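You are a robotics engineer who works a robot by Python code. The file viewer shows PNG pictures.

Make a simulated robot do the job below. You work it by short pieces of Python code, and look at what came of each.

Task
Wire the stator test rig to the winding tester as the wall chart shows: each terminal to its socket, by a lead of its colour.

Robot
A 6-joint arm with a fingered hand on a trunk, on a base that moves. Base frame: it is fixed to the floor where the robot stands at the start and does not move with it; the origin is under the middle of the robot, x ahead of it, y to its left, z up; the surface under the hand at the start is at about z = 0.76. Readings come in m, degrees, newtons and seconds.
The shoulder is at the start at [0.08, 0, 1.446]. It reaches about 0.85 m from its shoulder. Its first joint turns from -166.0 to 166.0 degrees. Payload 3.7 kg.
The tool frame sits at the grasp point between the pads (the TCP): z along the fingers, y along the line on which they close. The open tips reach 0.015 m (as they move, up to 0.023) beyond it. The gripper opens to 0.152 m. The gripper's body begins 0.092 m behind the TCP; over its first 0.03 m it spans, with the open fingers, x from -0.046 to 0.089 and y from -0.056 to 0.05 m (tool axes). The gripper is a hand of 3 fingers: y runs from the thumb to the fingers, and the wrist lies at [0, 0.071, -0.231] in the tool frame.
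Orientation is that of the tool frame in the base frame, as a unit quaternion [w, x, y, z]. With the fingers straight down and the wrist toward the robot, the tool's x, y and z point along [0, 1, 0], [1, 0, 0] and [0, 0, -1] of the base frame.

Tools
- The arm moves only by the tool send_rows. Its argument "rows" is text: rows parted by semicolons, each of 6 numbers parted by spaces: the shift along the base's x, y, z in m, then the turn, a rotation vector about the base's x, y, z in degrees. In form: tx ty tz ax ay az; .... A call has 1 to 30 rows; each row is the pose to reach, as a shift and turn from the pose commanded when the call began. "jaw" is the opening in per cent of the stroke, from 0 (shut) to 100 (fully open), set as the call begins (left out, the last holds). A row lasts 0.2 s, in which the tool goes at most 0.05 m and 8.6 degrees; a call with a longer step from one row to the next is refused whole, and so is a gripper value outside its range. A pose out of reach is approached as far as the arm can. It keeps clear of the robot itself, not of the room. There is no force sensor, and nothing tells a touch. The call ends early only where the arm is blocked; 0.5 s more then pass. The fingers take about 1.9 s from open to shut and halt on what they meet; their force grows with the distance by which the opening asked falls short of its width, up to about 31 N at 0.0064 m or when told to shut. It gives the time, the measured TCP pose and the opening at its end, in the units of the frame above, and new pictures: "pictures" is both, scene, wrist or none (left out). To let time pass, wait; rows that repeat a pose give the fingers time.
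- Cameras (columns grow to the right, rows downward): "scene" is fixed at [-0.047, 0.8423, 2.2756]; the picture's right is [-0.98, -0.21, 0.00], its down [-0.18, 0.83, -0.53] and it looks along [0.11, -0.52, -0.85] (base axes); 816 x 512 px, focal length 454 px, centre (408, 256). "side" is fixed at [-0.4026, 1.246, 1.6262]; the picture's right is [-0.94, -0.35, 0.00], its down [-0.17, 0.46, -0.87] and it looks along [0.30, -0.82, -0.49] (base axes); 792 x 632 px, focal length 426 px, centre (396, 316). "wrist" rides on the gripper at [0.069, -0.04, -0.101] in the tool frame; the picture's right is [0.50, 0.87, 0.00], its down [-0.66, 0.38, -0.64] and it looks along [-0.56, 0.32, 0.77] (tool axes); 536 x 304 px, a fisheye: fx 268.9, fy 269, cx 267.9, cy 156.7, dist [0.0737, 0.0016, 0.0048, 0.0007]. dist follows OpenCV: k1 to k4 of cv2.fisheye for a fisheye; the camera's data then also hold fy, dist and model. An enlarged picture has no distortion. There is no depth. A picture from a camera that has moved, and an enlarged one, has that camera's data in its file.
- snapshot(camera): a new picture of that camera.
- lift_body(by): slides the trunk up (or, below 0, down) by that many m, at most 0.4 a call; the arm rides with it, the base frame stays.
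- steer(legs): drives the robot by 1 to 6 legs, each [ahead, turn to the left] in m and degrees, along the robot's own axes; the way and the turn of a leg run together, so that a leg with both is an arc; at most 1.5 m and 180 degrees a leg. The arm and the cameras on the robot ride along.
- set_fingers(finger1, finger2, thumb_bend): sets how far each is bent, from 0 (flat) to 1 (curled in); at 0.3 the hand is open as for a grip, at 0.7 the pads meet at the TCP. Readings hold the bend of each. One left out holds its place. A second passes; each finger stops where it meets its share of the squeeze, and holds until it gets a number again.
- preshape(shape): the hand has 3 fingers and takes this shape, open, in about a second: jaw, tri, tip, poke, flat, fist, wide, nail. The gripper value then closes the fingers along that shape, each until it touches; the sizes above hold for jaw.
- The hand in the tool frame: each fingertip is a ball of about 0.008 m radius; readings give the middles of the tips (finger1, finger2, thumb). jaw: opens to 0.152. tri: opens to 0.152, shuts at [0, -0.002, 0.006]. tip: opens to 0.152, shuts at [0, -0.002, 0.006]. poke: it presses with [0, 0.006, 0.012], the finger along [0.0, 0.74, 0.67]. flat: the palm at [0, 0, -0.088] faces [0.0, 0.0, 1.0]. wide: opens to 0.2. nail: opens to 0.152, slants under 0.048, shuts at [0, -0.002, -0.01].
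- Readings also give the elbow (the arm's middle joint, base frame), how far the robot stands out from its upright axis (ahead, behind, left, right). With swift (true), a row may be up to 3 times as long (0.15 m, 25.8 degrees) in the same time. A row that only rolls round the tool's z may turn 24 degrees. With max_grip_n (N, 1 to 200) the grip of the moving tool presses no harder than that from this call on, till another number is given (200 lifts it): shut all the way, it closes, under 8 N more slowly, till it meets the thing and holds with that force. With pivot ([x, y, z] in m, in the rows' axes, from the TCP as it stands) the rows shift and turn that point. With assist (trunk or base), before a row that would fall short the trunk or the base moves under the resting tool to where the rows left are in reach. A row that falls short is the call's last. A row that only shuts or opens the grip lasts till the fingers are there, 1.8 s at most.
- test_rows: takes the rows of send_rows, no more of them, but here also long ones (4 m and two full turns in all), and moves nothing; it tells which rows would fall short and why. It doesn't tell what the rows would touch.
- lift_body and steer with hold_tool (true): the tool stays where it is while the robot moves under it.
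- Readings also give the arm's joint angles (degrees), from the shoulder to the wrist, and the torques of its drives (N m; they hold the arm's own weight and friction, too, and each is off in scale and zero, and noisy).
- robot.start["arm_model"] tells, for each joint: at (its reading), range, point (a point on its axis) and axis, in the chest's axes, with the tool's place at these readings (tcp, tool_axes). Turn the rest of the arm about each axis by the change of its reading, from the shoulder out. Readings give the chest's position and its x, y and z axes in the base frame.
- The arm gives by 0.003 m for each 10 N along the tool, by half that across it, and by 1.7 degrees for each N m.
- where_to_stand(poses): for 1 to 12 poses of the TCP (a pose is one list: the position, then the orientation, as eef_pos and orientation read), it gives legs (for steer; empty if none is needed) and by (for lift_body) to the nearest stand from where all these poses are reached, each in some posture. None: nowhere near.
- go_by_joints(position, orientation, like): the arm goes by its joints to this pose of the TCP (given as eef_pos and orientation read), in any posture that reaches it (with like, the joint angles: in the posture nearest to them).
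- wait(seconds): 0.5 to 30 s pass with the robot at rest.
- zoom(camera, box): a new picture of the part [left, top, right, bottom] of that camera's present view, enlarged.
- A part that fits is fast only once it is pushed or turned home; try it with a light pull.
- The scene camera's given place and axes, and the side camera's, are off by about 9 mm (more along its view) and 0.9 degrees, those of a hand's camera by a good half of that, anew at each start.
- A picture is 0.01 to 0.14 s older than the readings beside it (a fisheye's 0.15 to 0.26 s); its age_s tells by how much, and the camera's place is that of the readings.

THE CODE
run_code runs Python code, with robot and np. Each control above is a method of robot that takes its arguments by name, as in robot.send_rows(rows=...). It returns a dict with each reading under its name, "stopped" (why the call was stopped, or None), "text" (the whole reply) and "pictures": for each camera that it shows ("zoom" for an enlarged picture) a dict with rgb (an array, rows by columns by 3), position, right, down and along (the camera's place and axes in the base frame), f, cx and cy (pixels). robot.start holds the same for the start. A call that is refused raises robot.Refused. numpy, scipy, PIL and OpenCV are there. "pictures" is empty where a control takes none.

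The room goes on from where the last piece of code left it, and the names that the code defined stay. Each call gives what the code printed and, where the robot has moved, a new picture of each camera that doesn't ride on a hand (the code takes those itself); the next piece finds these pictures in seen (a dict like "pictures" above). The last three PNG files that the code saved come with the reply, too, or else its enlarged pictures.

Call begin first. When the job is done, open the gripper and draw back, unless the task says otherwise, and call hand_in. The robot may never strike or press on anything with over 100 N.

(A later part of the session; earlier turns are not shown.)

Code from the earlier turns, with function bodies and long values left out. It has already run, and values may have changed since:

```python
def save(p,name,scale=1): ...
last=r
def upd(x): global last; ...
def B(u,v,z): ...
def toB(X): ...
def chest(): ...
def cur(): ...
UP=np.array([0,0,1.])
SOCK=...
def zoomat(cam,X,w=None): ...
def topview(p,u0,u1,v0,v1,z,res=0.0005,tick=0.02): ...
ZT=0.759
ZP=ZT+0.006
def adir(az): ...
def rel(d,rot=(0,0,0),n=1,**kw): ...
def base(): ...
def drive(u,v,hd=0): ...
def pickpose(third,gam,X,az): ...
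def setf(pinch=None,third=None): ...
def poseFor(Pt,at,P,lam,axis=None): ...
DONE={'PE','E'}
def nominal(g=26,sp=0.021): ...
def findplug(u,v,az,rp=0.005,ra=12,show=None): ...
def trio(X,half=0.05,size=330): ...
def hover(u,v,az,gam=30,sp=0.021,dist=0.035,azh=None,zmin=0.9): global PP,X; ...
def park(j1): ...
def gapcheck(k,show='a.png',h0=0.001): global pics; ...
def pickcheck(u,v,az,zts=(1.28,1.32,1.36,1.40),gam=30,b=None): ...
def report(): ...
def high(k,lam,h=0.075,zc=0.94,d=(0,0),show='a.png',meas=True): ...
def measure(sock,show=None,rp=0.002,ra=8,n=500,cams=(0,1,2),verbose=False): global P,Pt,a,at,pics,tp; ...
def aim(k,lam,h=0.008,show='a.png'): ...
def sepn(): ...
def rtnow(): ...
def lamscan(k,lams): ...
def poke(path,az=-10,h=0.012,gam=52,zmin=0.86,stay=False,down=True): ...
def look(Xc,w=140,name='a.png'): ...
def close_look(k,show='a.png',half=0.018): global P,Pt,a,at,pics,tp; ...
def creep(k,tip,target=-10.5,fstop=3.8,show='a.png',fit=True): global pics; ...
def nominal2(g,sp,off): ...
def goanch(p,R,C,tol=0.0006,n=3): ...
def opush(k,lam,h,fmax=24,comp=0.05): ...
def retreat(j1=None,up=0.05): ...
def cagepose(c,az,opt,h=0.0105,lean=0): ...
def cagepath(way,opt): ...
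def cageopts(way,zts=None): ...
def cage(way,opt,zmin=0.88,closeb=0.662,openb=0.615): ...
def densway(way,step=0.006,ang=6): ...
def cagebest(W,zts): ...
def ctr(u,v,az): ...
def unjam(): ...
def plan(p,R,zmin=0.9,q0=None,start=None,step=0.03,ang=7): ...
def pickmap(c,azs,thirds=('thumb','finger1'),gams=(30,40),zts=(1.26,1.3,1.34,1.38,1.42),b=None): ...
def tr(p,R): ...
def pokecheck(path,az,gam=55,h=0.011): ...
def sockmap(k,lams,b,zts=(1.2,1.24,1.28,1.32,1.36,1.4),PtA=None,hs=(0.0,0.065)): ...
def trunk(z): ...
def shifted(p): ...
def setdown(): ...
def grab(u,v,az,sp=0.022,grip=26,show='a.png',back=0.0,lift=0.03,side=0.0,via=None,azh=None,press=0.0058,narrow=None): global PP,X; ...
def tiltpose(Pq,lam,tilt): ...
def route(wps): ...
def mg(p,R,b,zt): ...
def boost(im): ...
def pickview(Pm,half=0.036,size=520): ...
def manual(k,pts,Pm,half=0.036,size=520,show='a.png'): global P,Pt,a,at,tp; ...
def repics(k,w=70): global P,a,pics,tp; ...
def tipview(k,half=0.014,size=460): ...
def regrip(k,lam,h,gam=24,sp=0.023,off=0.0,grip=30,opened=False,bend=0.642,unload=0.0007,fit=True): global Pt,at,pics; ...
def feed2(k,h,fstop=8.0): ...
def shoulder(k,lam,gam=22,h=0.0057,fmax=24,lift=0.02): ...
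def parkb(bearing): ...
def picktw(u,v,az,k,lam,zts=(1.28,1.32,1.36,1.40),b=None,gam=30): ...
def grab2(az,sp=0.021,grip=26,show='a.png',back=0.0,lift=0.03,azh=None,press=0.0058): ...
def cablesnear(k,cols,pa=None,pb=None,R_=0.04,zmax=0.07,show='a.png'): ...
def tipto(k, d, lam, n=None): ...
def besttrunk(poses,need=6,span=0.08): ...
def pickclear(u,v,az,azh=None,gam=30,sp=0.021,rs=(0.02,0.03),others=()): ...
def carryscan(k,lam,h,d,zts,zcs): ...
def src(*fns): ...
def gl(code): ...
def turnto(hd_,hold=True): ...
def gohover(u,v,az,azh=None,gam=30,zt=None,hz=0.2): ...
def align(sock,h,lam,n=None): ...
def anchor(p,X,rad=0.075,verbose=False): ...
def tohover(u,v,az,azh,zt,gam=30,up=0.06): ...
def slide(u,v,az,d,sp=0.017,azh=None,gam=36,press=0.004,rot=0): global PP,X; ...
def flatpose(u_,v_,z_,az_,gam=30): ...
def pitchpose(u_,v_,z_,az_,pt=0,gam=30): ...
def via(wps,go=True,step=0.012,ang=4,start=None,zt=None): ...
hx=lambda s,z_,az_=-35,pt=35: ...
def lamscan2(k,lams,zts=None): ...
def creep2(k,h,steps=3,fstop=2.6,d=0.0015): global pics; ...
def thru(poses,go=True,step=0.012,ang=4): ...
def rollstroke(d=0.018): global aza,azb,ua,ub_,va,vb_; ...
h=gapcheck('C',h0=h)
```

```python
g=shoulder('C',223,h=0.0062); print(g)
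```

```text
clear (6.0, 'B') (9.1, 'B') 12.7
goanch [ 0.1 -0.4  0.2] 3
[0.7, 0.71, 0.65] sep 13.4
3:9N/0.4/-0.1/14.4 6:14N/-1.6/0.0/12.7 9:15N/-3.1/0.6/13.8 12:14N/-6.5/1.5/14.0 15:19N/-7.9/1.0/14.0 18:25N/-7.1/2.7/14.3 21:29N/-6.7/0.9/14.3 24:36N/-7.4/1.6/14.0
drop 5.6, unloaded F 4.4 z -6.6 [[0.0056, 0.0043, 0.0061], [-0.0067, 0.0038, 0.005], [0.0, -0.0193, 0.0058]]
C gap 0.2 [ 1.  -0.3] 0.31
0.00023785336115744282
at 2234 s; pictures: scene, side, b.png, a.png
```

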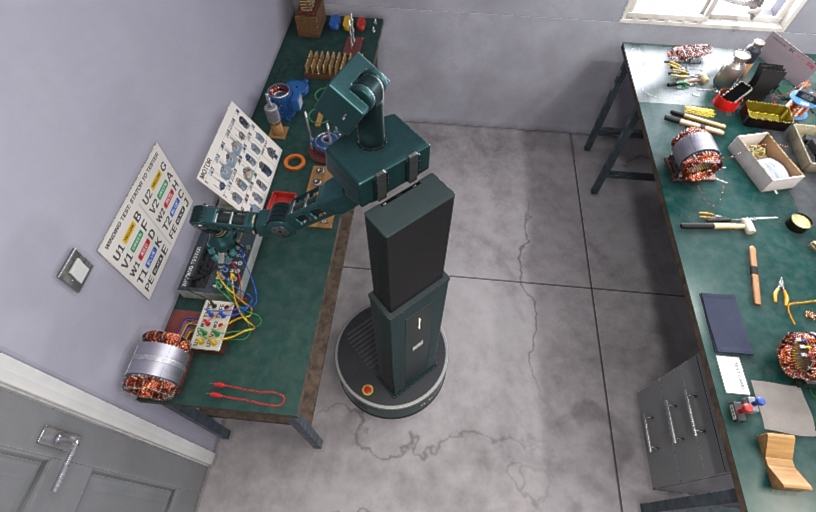

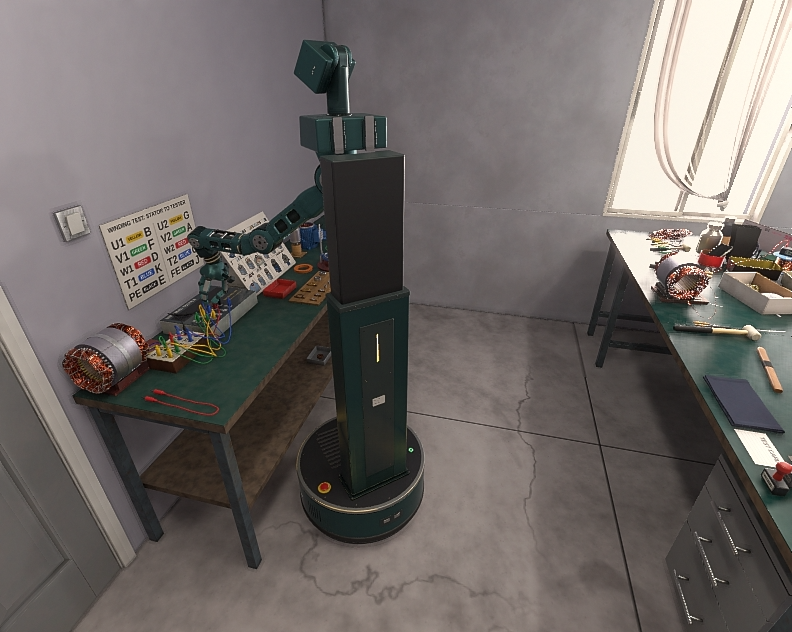

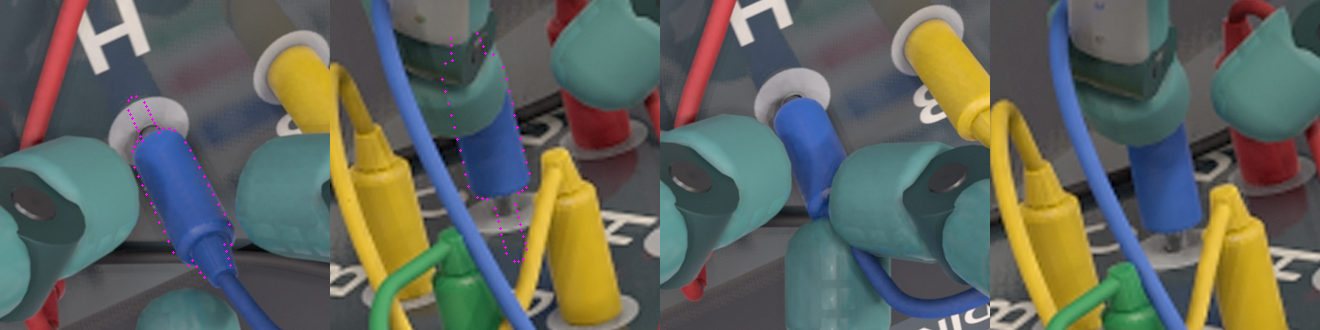

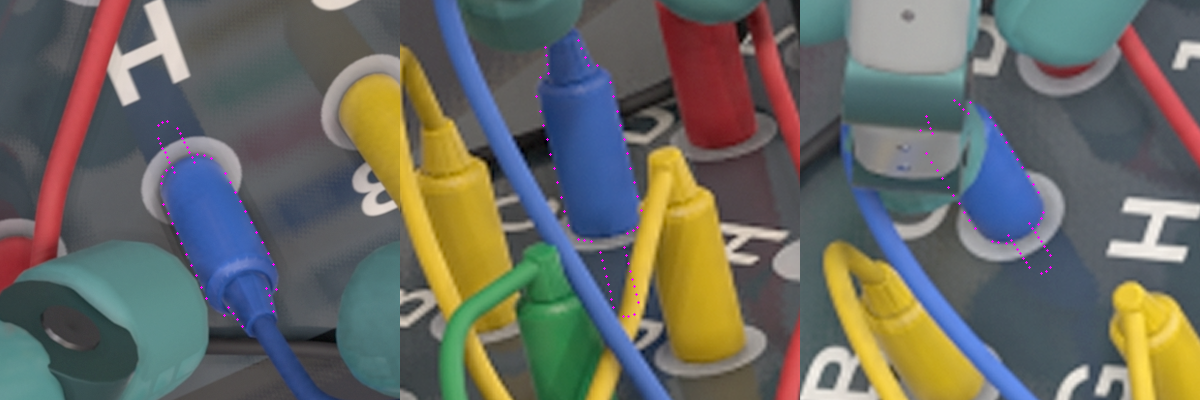

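```python
DONE.add('C')
upd(robot.lift_body(by=0.06))
look(SOCK['C']+UP*0.04,150,'a.png')
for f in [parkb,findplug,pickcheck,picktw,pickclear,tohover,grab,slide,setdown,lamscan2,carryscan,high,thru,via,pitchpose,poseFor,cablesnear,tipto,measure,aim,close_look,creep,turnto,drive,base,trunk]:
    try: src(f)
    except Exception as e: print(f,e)
```

```text
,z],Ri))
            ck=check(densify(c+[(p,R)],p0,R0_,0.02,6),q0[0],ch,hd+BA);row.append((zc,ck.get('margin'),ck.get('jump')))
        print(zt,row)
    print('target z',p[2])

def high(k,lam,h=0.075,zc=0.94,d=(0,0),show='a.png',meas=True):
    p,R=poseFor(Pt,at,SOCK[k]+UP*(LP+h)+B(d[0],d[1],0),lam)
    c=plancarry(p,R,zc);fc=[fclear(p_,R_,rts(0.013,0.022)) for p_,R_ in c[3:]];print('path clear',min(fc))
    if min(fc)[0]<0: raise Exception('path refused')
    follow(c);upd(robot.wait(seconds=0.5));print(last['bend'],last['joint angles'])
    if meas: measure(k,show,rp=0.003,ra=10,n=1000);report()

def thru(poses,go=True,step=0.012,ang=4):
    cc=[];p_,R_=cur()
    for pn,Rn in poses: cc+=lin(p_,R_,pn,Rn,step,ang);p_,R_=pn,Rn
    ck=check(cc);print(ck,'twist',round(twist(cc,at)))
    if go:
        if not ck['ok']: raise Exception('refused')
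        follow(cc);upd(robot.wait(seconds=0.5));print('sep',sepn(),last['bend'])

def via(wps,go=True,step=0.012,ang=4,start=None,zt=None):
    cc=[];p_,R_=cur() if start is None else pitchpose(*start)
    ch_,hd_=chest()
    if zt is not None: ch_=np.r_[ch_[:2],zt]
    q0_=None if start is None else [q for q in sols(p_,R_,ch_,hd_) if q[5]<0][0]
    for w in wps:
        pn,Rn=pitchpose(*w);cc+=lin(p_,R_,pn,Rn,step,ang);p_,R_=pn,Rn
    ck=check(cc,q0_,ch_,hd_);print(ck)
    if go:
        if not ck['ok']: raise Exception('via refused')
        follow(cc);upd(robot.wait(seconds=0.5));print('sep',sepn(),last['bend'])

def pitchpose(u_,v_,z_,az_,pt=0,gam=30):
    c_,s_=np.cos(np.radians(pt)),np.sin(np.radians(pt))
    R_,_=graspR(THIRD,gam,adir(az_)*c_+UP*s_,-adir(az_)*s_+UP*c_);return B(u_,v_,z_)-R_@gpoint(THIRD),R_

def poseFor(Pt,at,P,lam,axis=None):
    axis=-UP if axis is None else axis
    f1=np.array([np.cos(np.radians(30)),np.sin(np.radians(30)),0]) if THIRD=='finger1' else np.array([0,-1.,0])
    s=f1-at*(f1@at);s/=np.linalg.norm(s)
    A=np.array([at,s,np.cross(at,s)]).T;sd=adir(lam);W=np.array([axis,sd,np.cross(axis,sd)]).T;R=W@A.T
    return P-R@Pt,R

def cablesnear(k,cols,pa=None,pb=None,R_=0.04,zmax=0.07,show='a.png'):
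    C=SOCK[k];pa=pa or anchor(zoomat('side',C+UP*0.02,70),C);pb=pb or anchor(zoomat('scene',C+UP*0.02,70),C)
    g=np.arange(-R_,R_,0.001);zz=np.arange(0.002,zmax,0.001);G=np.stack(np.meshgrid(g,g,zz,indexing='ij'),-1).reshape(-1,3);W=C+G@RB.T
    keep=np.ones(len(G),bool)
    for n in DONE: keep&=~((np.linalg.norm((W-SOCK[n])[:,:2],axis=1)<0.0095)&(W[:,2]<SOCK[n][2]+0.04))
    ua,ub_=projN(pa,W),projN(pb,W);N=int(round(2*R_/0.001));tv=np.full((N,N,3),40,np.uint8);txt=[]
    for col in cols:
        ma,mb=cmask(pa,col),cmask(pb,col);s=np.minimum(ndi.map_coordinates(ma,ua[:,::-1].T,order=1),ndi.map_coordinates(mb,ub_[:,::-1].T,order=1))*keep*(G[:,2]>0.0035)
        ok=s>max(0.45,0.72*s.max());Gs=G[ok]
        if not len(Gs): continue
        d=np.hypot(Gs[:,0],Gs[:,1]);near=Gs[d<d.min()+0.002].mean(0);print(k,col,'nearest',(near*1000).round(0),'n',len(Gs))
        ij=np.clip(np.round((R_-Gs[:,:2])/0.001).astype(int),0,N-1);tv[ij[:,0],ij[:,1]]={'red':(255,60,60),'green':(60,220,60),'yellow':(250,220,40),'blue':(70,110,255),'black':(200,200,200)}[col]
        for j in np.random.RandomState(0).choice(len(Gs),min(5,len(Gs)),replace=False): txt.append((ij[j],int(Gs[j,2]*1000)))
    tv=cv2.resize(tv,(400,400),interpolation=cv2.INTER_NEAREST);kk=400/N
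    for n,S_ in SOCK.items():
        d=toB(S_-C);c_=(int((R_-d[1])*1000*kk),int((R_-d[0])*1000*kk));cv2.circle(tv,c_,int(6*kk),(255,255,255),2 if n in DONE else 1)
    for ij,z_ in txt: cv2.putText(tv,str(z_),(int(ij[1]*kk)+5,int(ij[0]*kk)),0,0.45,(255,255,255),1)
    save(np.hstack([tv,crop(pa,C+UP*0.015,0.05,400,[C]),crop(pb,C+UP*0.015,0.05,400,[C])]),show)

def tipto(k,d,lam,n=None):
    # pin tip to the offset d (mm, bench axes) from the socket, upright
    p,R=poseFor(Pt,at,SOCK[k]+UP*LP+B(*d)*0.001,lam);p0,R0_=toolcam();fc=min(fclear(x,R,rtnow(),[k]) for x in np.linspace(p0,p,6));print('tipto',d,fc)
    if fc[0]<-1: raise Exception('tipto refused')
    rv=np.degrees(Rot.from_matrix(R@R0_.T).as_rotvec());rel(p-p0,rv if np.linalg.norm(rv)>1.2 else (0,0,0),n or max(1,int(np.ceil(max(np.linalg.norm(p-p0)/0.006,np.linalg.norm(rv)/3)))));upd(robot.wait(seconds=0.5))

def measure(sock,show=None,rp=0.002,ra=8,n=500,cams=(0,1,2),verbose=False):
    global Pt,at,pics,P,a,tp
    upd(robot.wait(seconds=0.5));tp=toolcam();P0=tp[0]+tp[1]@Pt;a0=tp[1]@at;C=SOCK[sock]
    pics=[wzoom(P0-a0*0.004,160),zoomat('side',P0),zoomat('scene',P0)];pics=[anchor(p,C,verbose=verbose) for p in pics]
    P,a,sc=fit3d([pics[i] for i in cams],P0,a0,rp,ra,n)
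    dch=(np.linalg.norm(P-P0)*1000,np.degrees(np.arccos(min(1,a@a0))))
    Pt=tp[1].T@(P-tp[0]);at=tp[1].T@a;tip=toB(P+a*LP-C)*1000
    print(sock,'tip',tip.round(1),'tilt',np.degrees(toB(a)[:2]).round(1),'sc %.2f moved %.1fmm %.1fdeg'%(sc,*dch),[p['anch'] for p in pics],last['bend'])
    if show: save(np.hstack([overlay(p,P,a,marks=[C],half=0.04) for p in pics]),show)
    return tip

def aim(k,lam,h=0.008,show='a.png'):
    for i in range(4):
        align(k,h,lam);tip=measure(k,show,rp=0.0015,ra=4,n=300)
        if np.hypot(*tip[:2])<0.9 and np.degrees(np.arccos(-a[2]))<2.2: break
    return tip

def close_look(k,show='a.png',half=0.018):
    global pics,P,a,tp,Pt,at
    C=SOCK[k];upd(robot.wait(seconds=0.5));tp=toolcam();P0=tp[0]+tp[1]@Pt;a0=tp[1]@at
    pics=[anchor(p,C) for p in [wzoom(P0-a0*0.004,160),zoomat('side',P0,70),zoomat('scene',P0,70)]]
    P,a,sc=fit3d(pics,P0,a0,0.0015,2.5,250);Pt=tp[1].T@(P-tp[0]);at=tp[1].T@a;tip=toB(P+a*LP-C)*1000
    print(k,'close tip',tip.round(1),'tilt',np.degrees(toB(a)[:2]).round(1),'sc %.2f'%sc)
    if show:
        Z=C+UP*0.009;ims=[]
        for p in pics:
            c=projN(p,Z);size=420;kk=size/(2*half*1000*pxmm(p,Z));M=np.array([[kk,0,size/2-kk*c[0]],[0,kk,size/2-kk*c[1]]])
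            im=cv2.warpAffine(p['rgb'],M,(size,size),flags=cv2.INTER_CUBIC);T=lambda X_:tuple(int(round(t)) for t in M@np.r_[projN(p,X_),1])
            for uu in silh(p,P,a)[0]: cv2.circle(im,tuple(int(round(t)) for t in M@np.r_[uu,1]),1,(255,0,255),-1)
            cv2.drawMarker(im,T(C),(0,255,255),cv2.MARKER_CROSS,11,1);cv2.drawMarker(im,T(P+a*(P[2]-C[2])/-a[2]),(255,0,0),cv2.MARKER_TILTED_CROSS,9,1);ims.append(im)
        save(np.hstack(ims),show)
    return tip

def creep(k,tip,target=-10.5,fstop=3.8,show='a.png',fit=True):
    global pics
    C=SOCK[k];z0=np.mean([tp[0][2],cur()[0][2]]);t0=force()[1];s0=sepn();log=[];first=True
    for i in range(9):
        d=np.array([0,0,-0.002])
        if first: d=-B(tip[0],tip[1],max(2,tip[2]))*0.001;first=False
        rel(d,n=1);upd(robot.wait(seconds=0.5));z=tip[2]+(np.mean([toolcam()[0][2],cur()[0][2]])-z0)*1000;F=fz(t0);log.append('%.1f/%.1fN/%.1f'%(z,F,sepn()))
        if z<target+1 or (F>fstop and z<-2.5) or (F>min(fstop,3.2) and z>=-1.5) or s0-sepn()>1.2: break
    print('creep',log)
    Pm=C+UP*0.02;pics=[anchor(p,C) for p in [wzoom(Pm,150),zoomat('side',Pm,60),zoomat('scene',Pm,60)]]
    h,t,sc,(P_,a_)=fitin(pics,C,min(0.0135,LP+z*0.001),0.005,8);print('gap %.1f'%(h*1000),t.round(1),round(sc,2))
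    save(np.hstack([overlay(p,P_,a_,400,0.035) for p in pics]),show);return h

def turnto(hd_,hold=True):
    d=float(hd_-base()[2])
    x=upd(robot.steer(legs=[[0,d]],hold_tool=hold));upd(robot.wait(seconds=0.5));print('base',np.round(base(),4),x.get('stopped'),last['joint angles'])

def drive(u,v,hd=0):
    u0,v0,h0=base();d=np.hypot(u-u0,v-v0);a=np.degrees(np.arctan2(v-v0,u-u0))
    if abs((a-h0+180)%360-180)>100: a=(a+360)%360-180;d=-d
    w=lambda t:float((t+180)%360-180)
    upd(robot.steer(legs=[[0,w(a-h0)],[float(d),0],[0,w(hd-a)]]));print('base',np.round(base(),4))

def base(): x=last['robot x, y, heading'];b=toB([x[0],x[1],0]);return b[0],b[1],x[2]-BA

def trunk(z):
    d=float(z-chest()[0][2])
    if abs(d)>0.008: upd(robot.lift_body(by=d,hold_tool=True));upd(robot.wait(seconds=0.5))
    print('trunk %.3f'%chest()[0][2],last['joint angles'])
at 2235 s; pictures: scene, side, a.png
```

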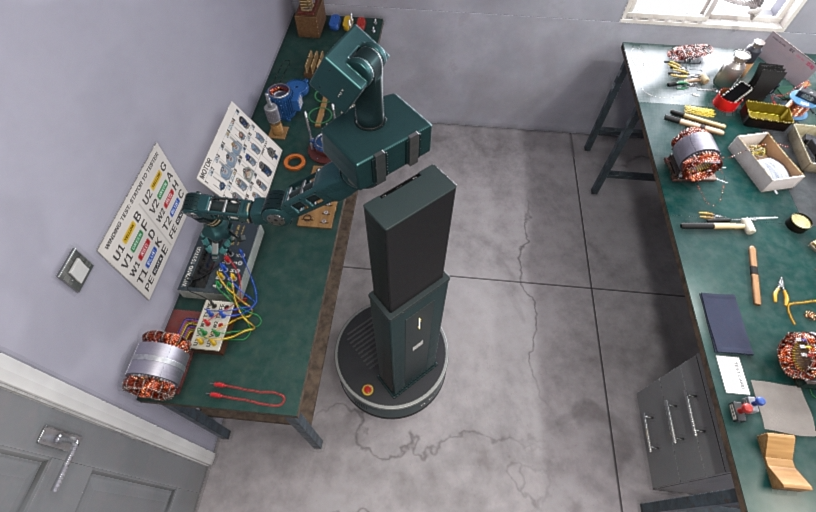

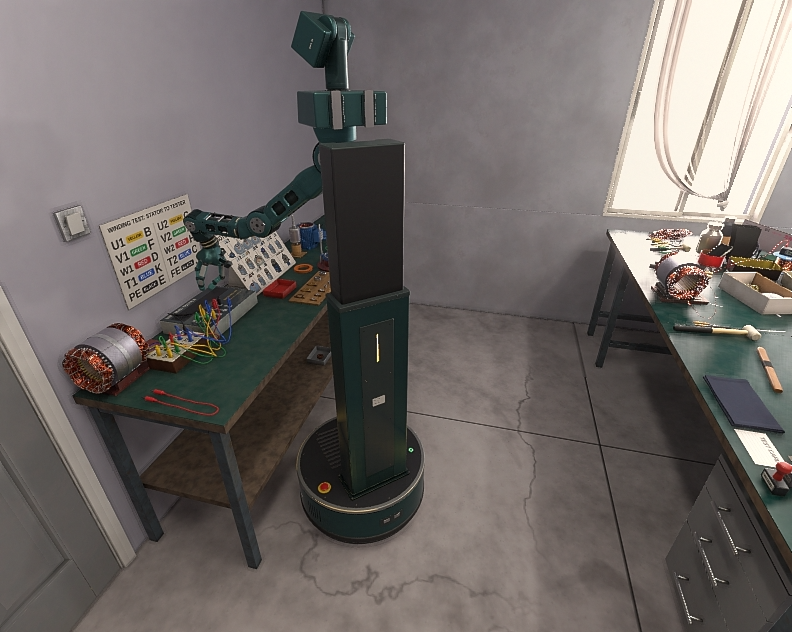

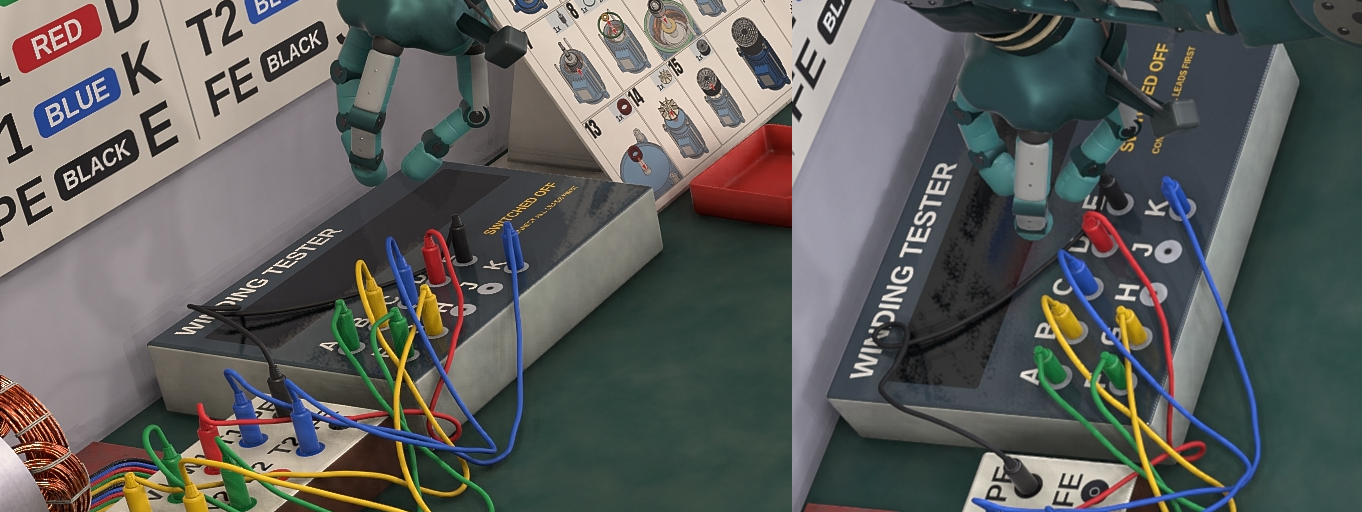

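```python
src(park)
parkb(-5)
pa=zoomat('side',B(0.66,0.38,ZT),220);pb=zoomat('scene',B(0.66,0.38,ZT),220)
save(np.hstack([topview(p,0.45,0.86,0.1,0.54,ZP,0.0006) for p in (pa,pb)]),'a.png')
r1=findplug(0.715,0.451,-3);r2=findplug(0.718,0.485,0,show='b.png')
```

```text
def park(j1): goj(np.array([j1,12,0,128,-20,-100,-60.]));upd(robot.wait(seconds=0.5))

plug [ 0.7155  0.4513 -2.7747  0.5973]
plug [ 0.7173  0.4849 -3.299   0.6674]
at 2237 s; pictures: scene, side, a.png, b.png
```

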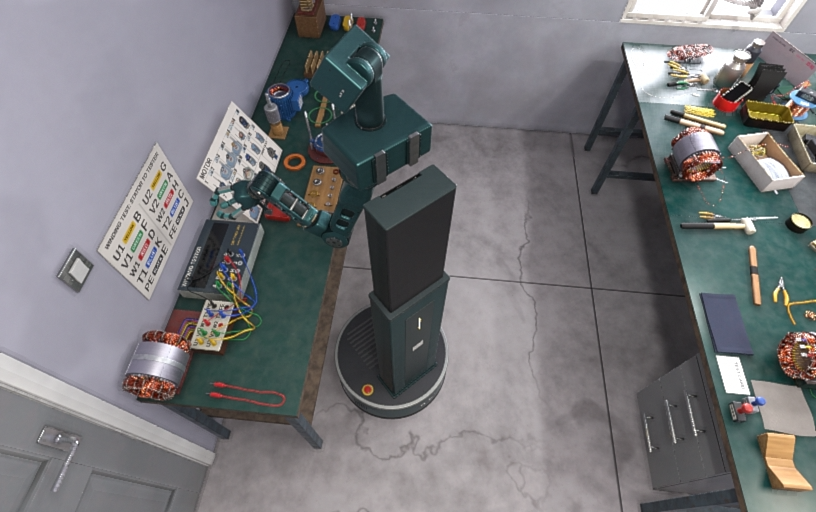

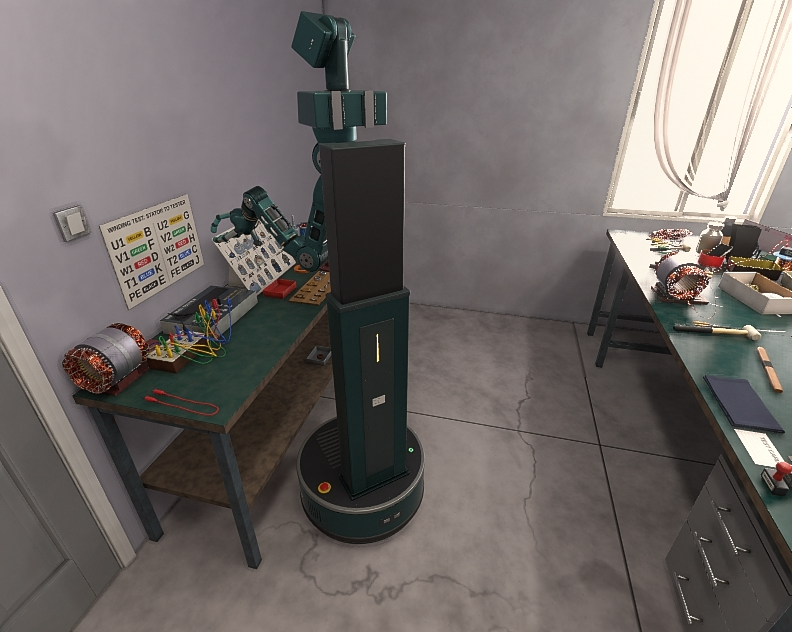

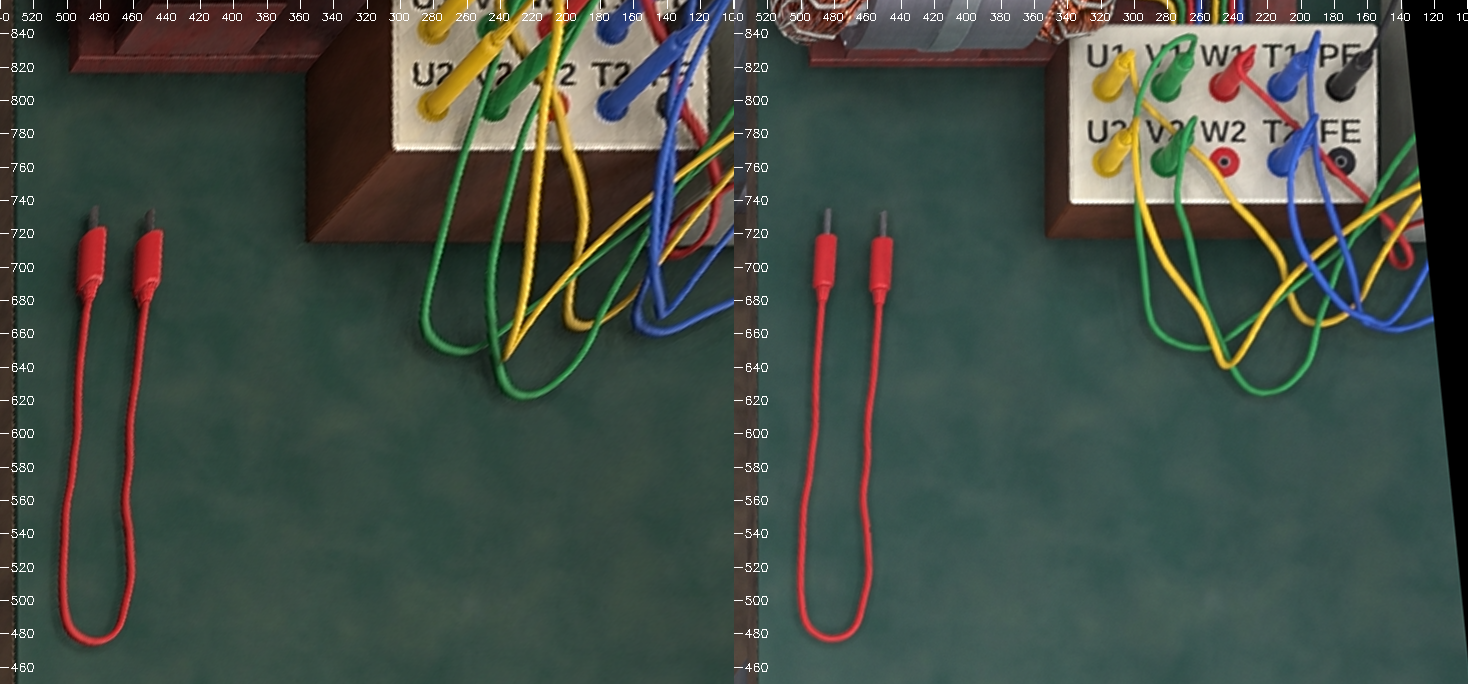

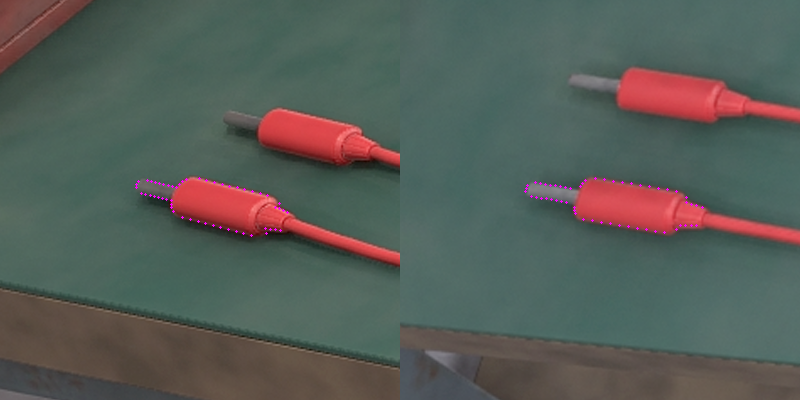

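```python
print(base(),chest())
pickcheck(*r1,zts=(1.25,1.28,1.32,1.36))
for lam in (222,230): picktw(*r1,'W2',lam,zts=(1.25,1.28,1.32,1.36,1.40))
picktw(*r2,'H',230,zts=(1.25,1.28,1.32,1.36,1.40))
pickclear(*r1,others=[r2])
Pt,at=nominal(28,0.02)
lamscan2('W2',[200,210,215,220,225,230,235,240,250],[1.32,1.36,1.40])
cablesnear('W2',['yellow','green','blue','red'])
```

```text
(np.float64(0.1815244434563259), np.float64(0.09234114157769083), -46.199999999999996) (array([0.1676, 0.1085, 1.4135]), -40.115901549712234)
1.25 [[], [([-109, 40, 0, 32, -108, -71, -66], 12, 0.087)]]
1.28 [[], []]
1.32 [[], []]
1.36 [[], []]
(np.float64(0.715), np.float64(0.451), -3) W2 222 1.25:- - | 1.28:- - | 1.32:- - | 1.36:- s3 | 1.40:- s12
(np.float64(0.715), np.float64(0.451), -3) W2 230 1.25:- - | 1.28:- - | 1.32:- - | 1.36:- s5 | 1.40:- s14
(np.float64(0.717), np.float64(0.485), -3) H 230 1.25:- - | 1.28:- - | 1.32:- - | 1.36:- s1 | 1.40:- s9
(np.float64(0.7154886372819309), np.float64(0.45127101981164564), np.float64(-2.774681848117744), np.float64(-2.774681848117744), 30) [('f1', (39.2, 'plug'), [691.0, 431.0, 768.0]), ('f2', (-4.0, 'plug'), [693.0, 474.0, 768.0]), ('th', (38.7, 'plug'), [716.0, 451.0, 808.0])]
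200 (0.4, 'T2') (0.3, 'T2') [[3, -1], [12, 8], [20, 18]]
210 (3.0, 'T2') (3.1, 'T2') [[3, -1], [12, 8], [20, 18]]
215 (4.6, 'T2') (4.7, 'T2') [[3, -1], [12, 8], [20, 19]]
220 (6.3, 'T2') (6.6, 'T2') [[4, 1], [13, 9], [19, 19]]
225 (8.1, 'T2') (8.5, 'T2') [[4, 1], [13, 10], [17, 20]]
230 (7.0, 'T2') (7.3, 'T2') [[5, 2], [14, 11], [15, 21]]
235 (4.3, 'T2') (4.5, 'T2') [[7, 3], [16, 12], [13, 20]]
240 (1.5, 'T2') (1.6, 'T2') [[8, 5], [17, 14], [10, 18]]
250 (-4.3, 'T2') (-4.1, 'T2') [[11, 8], [21, 17], [-1, 11]]
W2 yellow nearest [-6.  8.  5.] n 949
W2 green nearest [ 8. 22.  7.] n 2347
W2 blue nearest [ 4. -1. 68.] n 17657
W2 red nearest [15. 14. 47.] n 3835
at 2237 s; pictures: a.png
```

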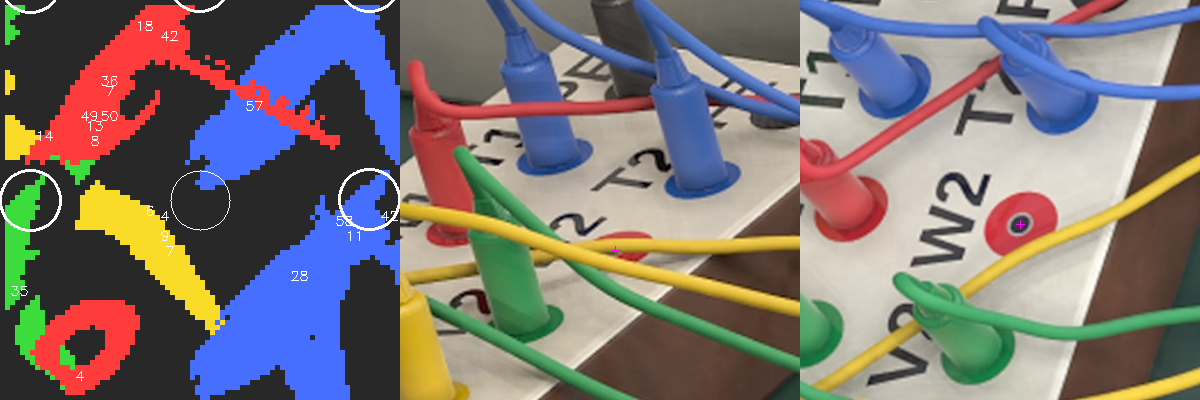

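```python
for b in [(0.1815,0.092,0),(0.1815,0.092,25),(0.1815,0.092,50),(0.1815,0.092,75),(0.18,0.2,0),(0.18,0.2,-30)]:
    print(b)
    picktw(*r1,'W2',226,zts=(1.25,1.28,1.32,1.36,1.40),b=b)
    picktw(*r2,'H',228,zts=(1.25,1.28,1.32,1.36,1.40),b=b)
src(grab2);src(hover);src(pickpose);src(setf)
```

```text
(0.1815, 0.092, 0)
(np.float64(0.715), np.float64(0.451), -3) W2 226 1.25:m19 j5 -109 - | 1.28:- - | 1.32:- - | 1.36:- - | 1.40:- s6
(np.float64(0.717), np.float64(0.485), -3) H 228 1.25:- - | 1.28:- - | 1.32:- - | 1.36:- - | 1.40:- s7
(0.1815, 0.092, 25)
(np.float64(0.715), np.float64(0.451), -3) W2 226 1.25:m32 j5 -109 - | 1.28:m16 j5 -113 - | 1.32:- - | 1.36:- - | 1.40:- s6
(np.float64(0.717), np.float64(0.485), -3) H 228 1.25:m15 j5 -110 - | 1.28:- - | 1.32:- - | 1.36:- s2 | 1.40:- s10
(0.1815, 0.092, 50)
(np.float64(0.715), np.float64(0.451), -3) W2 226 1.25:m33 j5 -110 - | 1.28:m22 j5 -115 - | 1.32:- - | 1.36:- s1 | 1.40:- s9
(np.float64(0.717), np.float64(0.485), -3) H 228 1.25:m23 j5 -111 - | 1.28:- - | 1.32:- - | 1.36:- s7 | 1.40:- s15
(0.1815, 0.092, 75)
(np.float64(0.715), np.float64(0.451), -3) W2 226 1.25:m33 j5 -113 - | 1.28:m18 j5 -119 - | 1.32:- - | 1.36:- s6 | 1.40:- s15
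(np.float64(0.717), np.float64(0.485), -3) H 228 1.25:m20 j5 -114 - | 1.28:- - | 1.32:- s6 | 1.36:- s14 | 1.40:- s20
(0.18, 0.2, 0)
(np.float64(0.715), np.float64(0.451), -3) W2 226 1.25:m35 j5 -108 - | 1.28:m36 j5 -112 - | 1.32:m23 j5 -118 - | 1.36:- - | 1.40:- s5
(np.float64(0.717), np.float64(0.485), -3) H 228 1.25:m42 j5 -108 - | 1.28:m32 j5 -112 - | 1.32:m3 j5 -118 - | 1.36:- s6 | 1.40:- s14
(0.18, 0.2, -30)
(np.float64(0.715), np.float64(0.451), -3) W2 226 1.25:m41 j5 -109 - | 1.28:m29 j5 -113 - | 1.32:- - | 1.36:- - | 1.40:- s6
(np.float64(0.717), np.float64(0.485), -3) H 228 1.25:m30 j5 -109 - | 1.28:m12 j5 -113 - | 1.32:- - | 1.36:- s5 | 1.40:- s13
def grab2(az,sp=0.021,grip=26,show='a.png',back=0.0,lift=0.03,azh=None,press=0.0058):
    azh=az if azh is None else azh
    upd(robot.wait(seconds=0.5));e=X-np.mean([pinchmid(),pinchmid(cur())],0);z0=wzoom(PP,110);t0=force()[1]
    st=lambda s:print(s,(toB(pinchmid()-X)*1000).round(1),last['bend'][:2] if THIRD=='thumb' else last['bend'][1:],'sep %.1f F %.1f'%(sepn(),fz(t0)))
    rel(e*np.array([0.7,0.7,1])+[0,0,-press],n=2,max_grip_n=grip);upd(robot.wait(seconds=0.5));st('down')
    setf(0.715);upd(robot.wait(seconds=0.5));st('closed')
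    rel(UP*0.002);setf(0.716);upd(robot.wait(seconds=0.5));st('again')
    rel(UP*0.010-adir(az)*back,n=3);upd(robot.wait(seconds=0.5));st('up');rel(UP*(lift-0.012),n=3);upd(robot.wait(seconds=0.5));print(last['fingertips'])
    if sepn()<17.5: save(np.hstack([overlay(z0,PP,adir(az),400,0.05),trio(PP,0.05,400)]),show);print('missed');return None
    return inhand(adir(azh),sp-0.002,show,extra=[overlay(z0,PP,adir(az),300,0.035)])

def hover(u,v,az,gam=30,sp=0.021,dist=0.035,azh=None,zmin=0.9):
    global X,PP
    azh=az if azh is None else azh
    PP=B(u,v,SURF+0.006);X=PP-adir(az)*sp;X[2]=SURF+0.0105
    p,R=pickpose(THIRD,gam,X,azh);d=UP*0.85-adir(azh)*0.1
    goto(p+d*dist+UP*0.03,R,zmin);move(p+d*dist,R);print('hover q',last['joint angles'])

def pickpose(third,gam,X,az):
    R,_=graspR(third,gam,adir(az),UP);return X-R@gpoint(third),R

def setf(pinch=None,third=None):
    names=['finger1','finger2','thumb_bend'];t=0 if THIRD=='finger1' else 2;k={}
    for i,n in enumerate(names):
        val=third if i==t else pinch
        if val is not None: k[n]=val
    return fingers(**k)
at 2237 s; pictures: none, as the robot has not moved
```

```python
print(toB(cur()[0]))
turnto(65,hold=False)
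setf(0.56,0.56);setf(0.644,0.6);print(rtnow(),last['fingertips'],sepn())
pickclear(*r1,others=[r2],rs=(rtnow()[0],rtnow()[2]))
pickcheck(*r1,zts=(1.22,1.25,1.28))
```

```text
[ 0.7235 -0.0135  1.1159]
base [ 0.1789  0.0897 65.1   ] None [-41.2, 12.2, 0.0, 127.6, -19.8, -99.9, -60.0]
[0.020066389809828774, 0.020902152999152983, 0.02800160709673643] [[0.0171, 0.0105, 0.0059], [-0.0183, 0.0101, 0.0056], [-0.0003, -0.028, 0.0062]] 35.403530897355424
(np.float64(0.7154886372819309), np.float64(0.45127101981164564), np.float64(-2.774681848117744), np.float64(-2.774681848117744), 30) [('f1', (39.3, 'plug'), [691.0, 431.0, 768.0]), ('f2', (-4.0, 'plug'), [693.0, 474.0, 768.0]), ('th', (37.4, 'plug'), [715.0, 451.0, 806.0])]
1.22 [[([14, 17, 0, 65, -107, -56, -74], 36, 0.027)], [([14, 16, 0, 81, -98, -53, -91], 34, 0.087), ([14, 16, 0, 81, 82, 53, 89], 2, 0.087)]]
1.25 [[([14, 19, 0, 55, -112, -59, -65], 35, 0.027)], [([14, 16, 0, 74, -103, -54, -82], 34, 0.087), ([14, 16, 0, 74, 77, 54, 98], 1, 0.087)]]
1.28 [[([14, 24, 0, 40, -118, -63, -54], 20, 0.027)], [([14, 17, 0, 65, -107, -56, -74], 36, 0.087)]]
at 2245 s; pictures: scene, side
```

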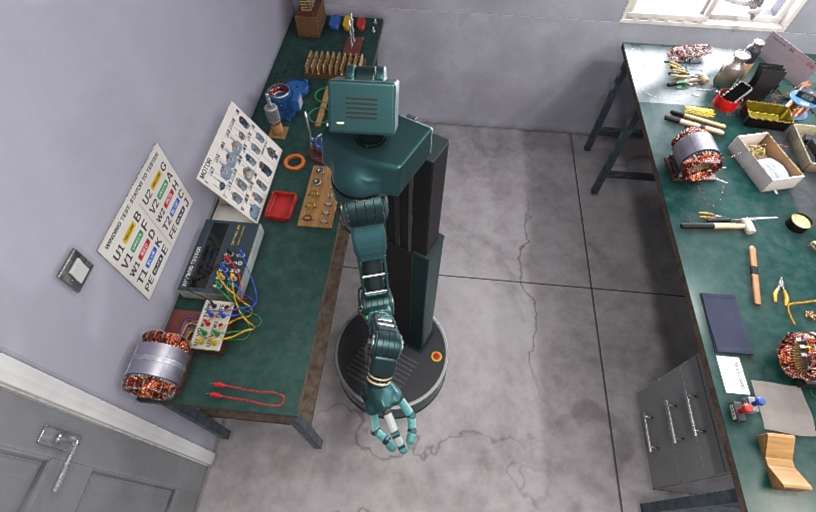

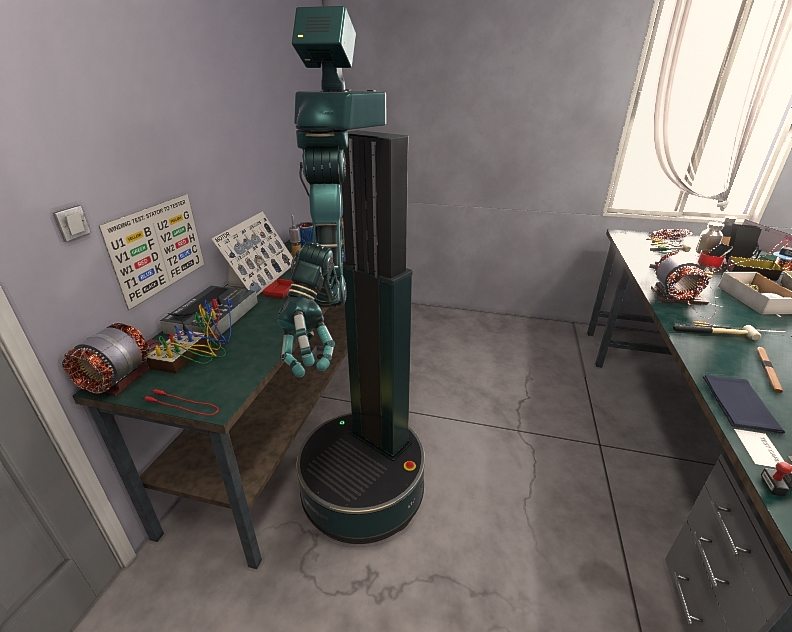

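```python
tohover(*r1,r1[2],1.25,gam=30)
save(trio(B(r1[0],r1[1],ZP)-adir(r1[2])*0.02,0.06,400),'a.png')
```

```text
via [  14.   16.    0.   73. -103.  -54.  -82.] 35
hover q [14.1, 16.6, 0.0, 65.5, -107.5, -56.6, -73.6]
at 2254 s; pictures: scene, side, a.png
```

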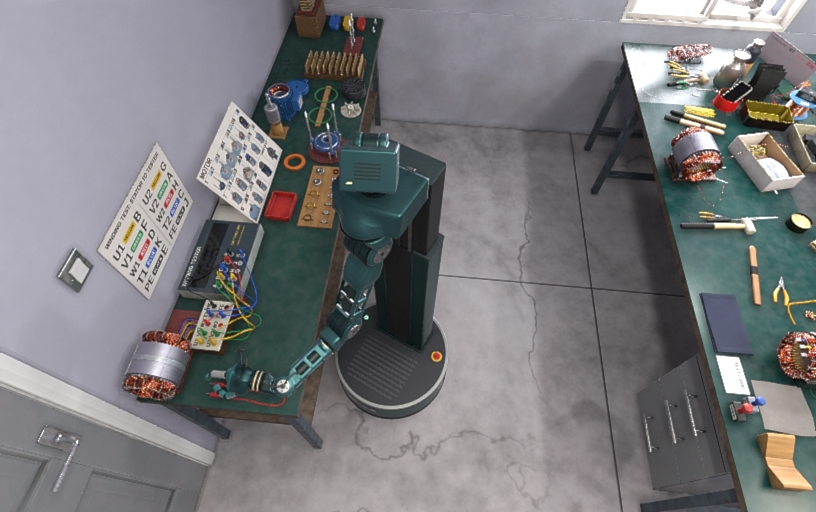

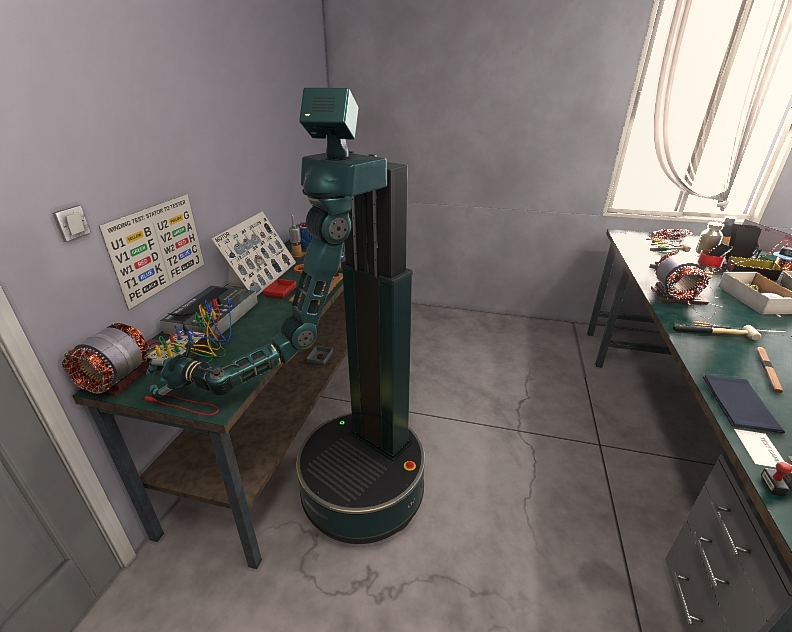

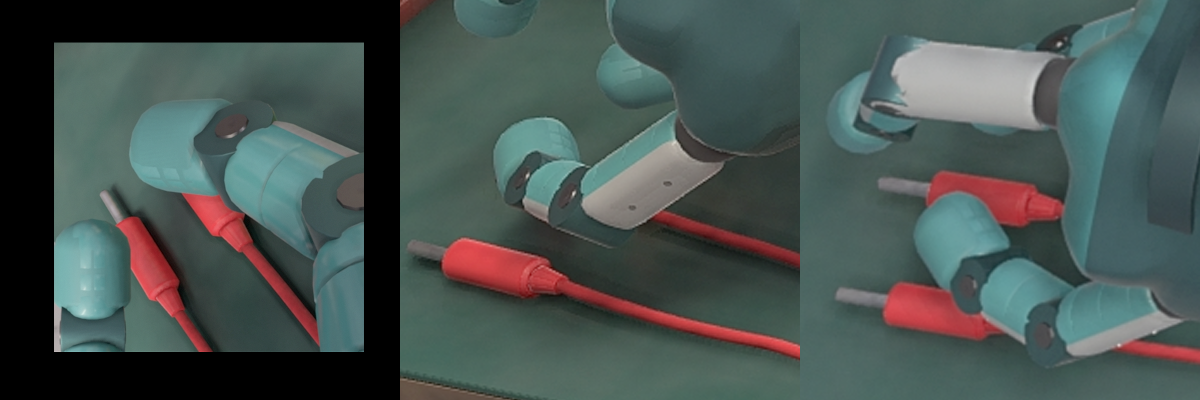

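```python
setf(0.648)
res=grab(*r1,sp=0.0215,narrow=None,press=0.0052,side=-0.001);print(res)
```

```text
wrist fit [ 0.7155  0.4521 -2.4338  0.6991]
wrist fit [ 0.7149  0.4528 -2.4394  0.6887]
at [ 0.4 -0.8  0.5]
down [ 0.7  1.  -0.3] [0.64, 0.65] sep 33.3 F 7.0
closed [ 2.9 -1.   1.7] [0.65, 0.71] sep 22.1 F 6.4
again [ 2.3 -0.3  1.3] [0.67, 0.69] sep 20.7 F 1.3
up [ 3.2 -1.3 10.2] [0.65, 0.69] sep 21.2 F -1.1
[[0.0131, 0.0067, 0.0087], [-0.0079, 0.0045, 0.0064], [0.0008, -0.027, 0.0058]]
inhand sc 0.46 gamma 31.0 yaw 0.2 sp 20.8 off 6.8 side -0.8
6.751086082419146
at 2269 s; pictures: scene, side, a.png
```

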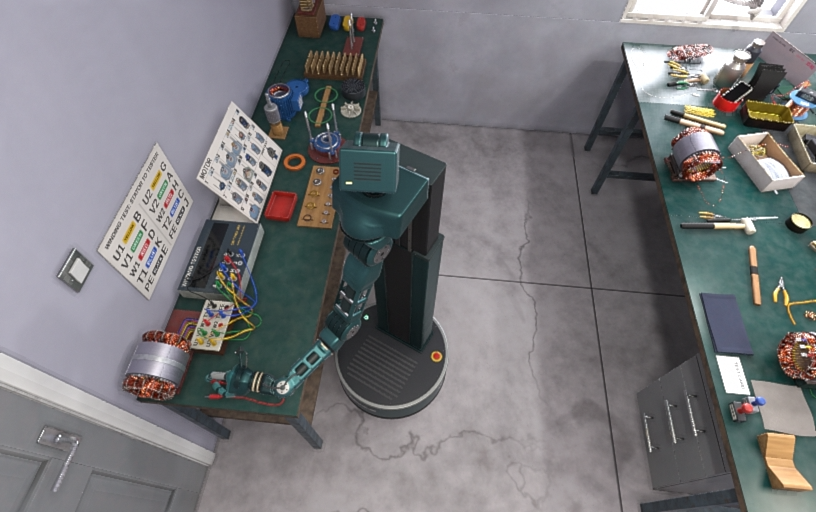

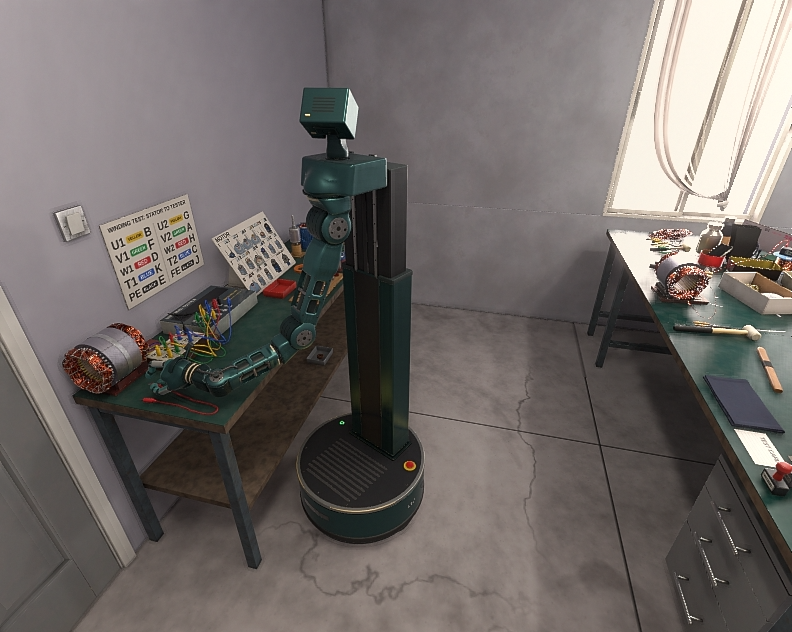

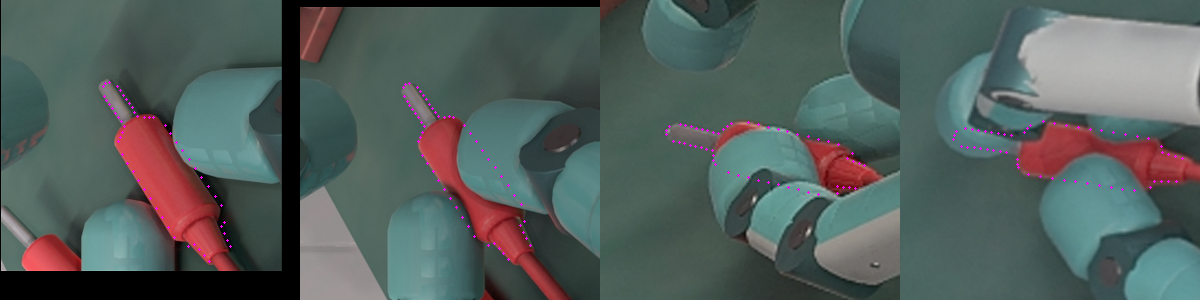

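```python
rel(B(-0.002,-0.03,-0.012),n=5);upd(robot.wait(seconds=0.5));print(sepn())
r1=setdown();print(r1);rel(UP*0.012,n=2)
r1=findplug(*r1,rp=0.008);r2=findplug(*r2)
save(trio(B(r1[0],r1[1],ZP)-adir(r1[2])*0.02,0.06,400),'a.png')
```

```text
21.23982109152523
(np.float64(0.7151364371413097), np.float64(0.42063426718454733), -2.64111184413044)
plug [ 0.7159  0.4207 -5.1963  0.427 ]
plug [0.718  0.4929 6.721  0.6404]
at 2277 s; pictures: scene, side, a.png
```

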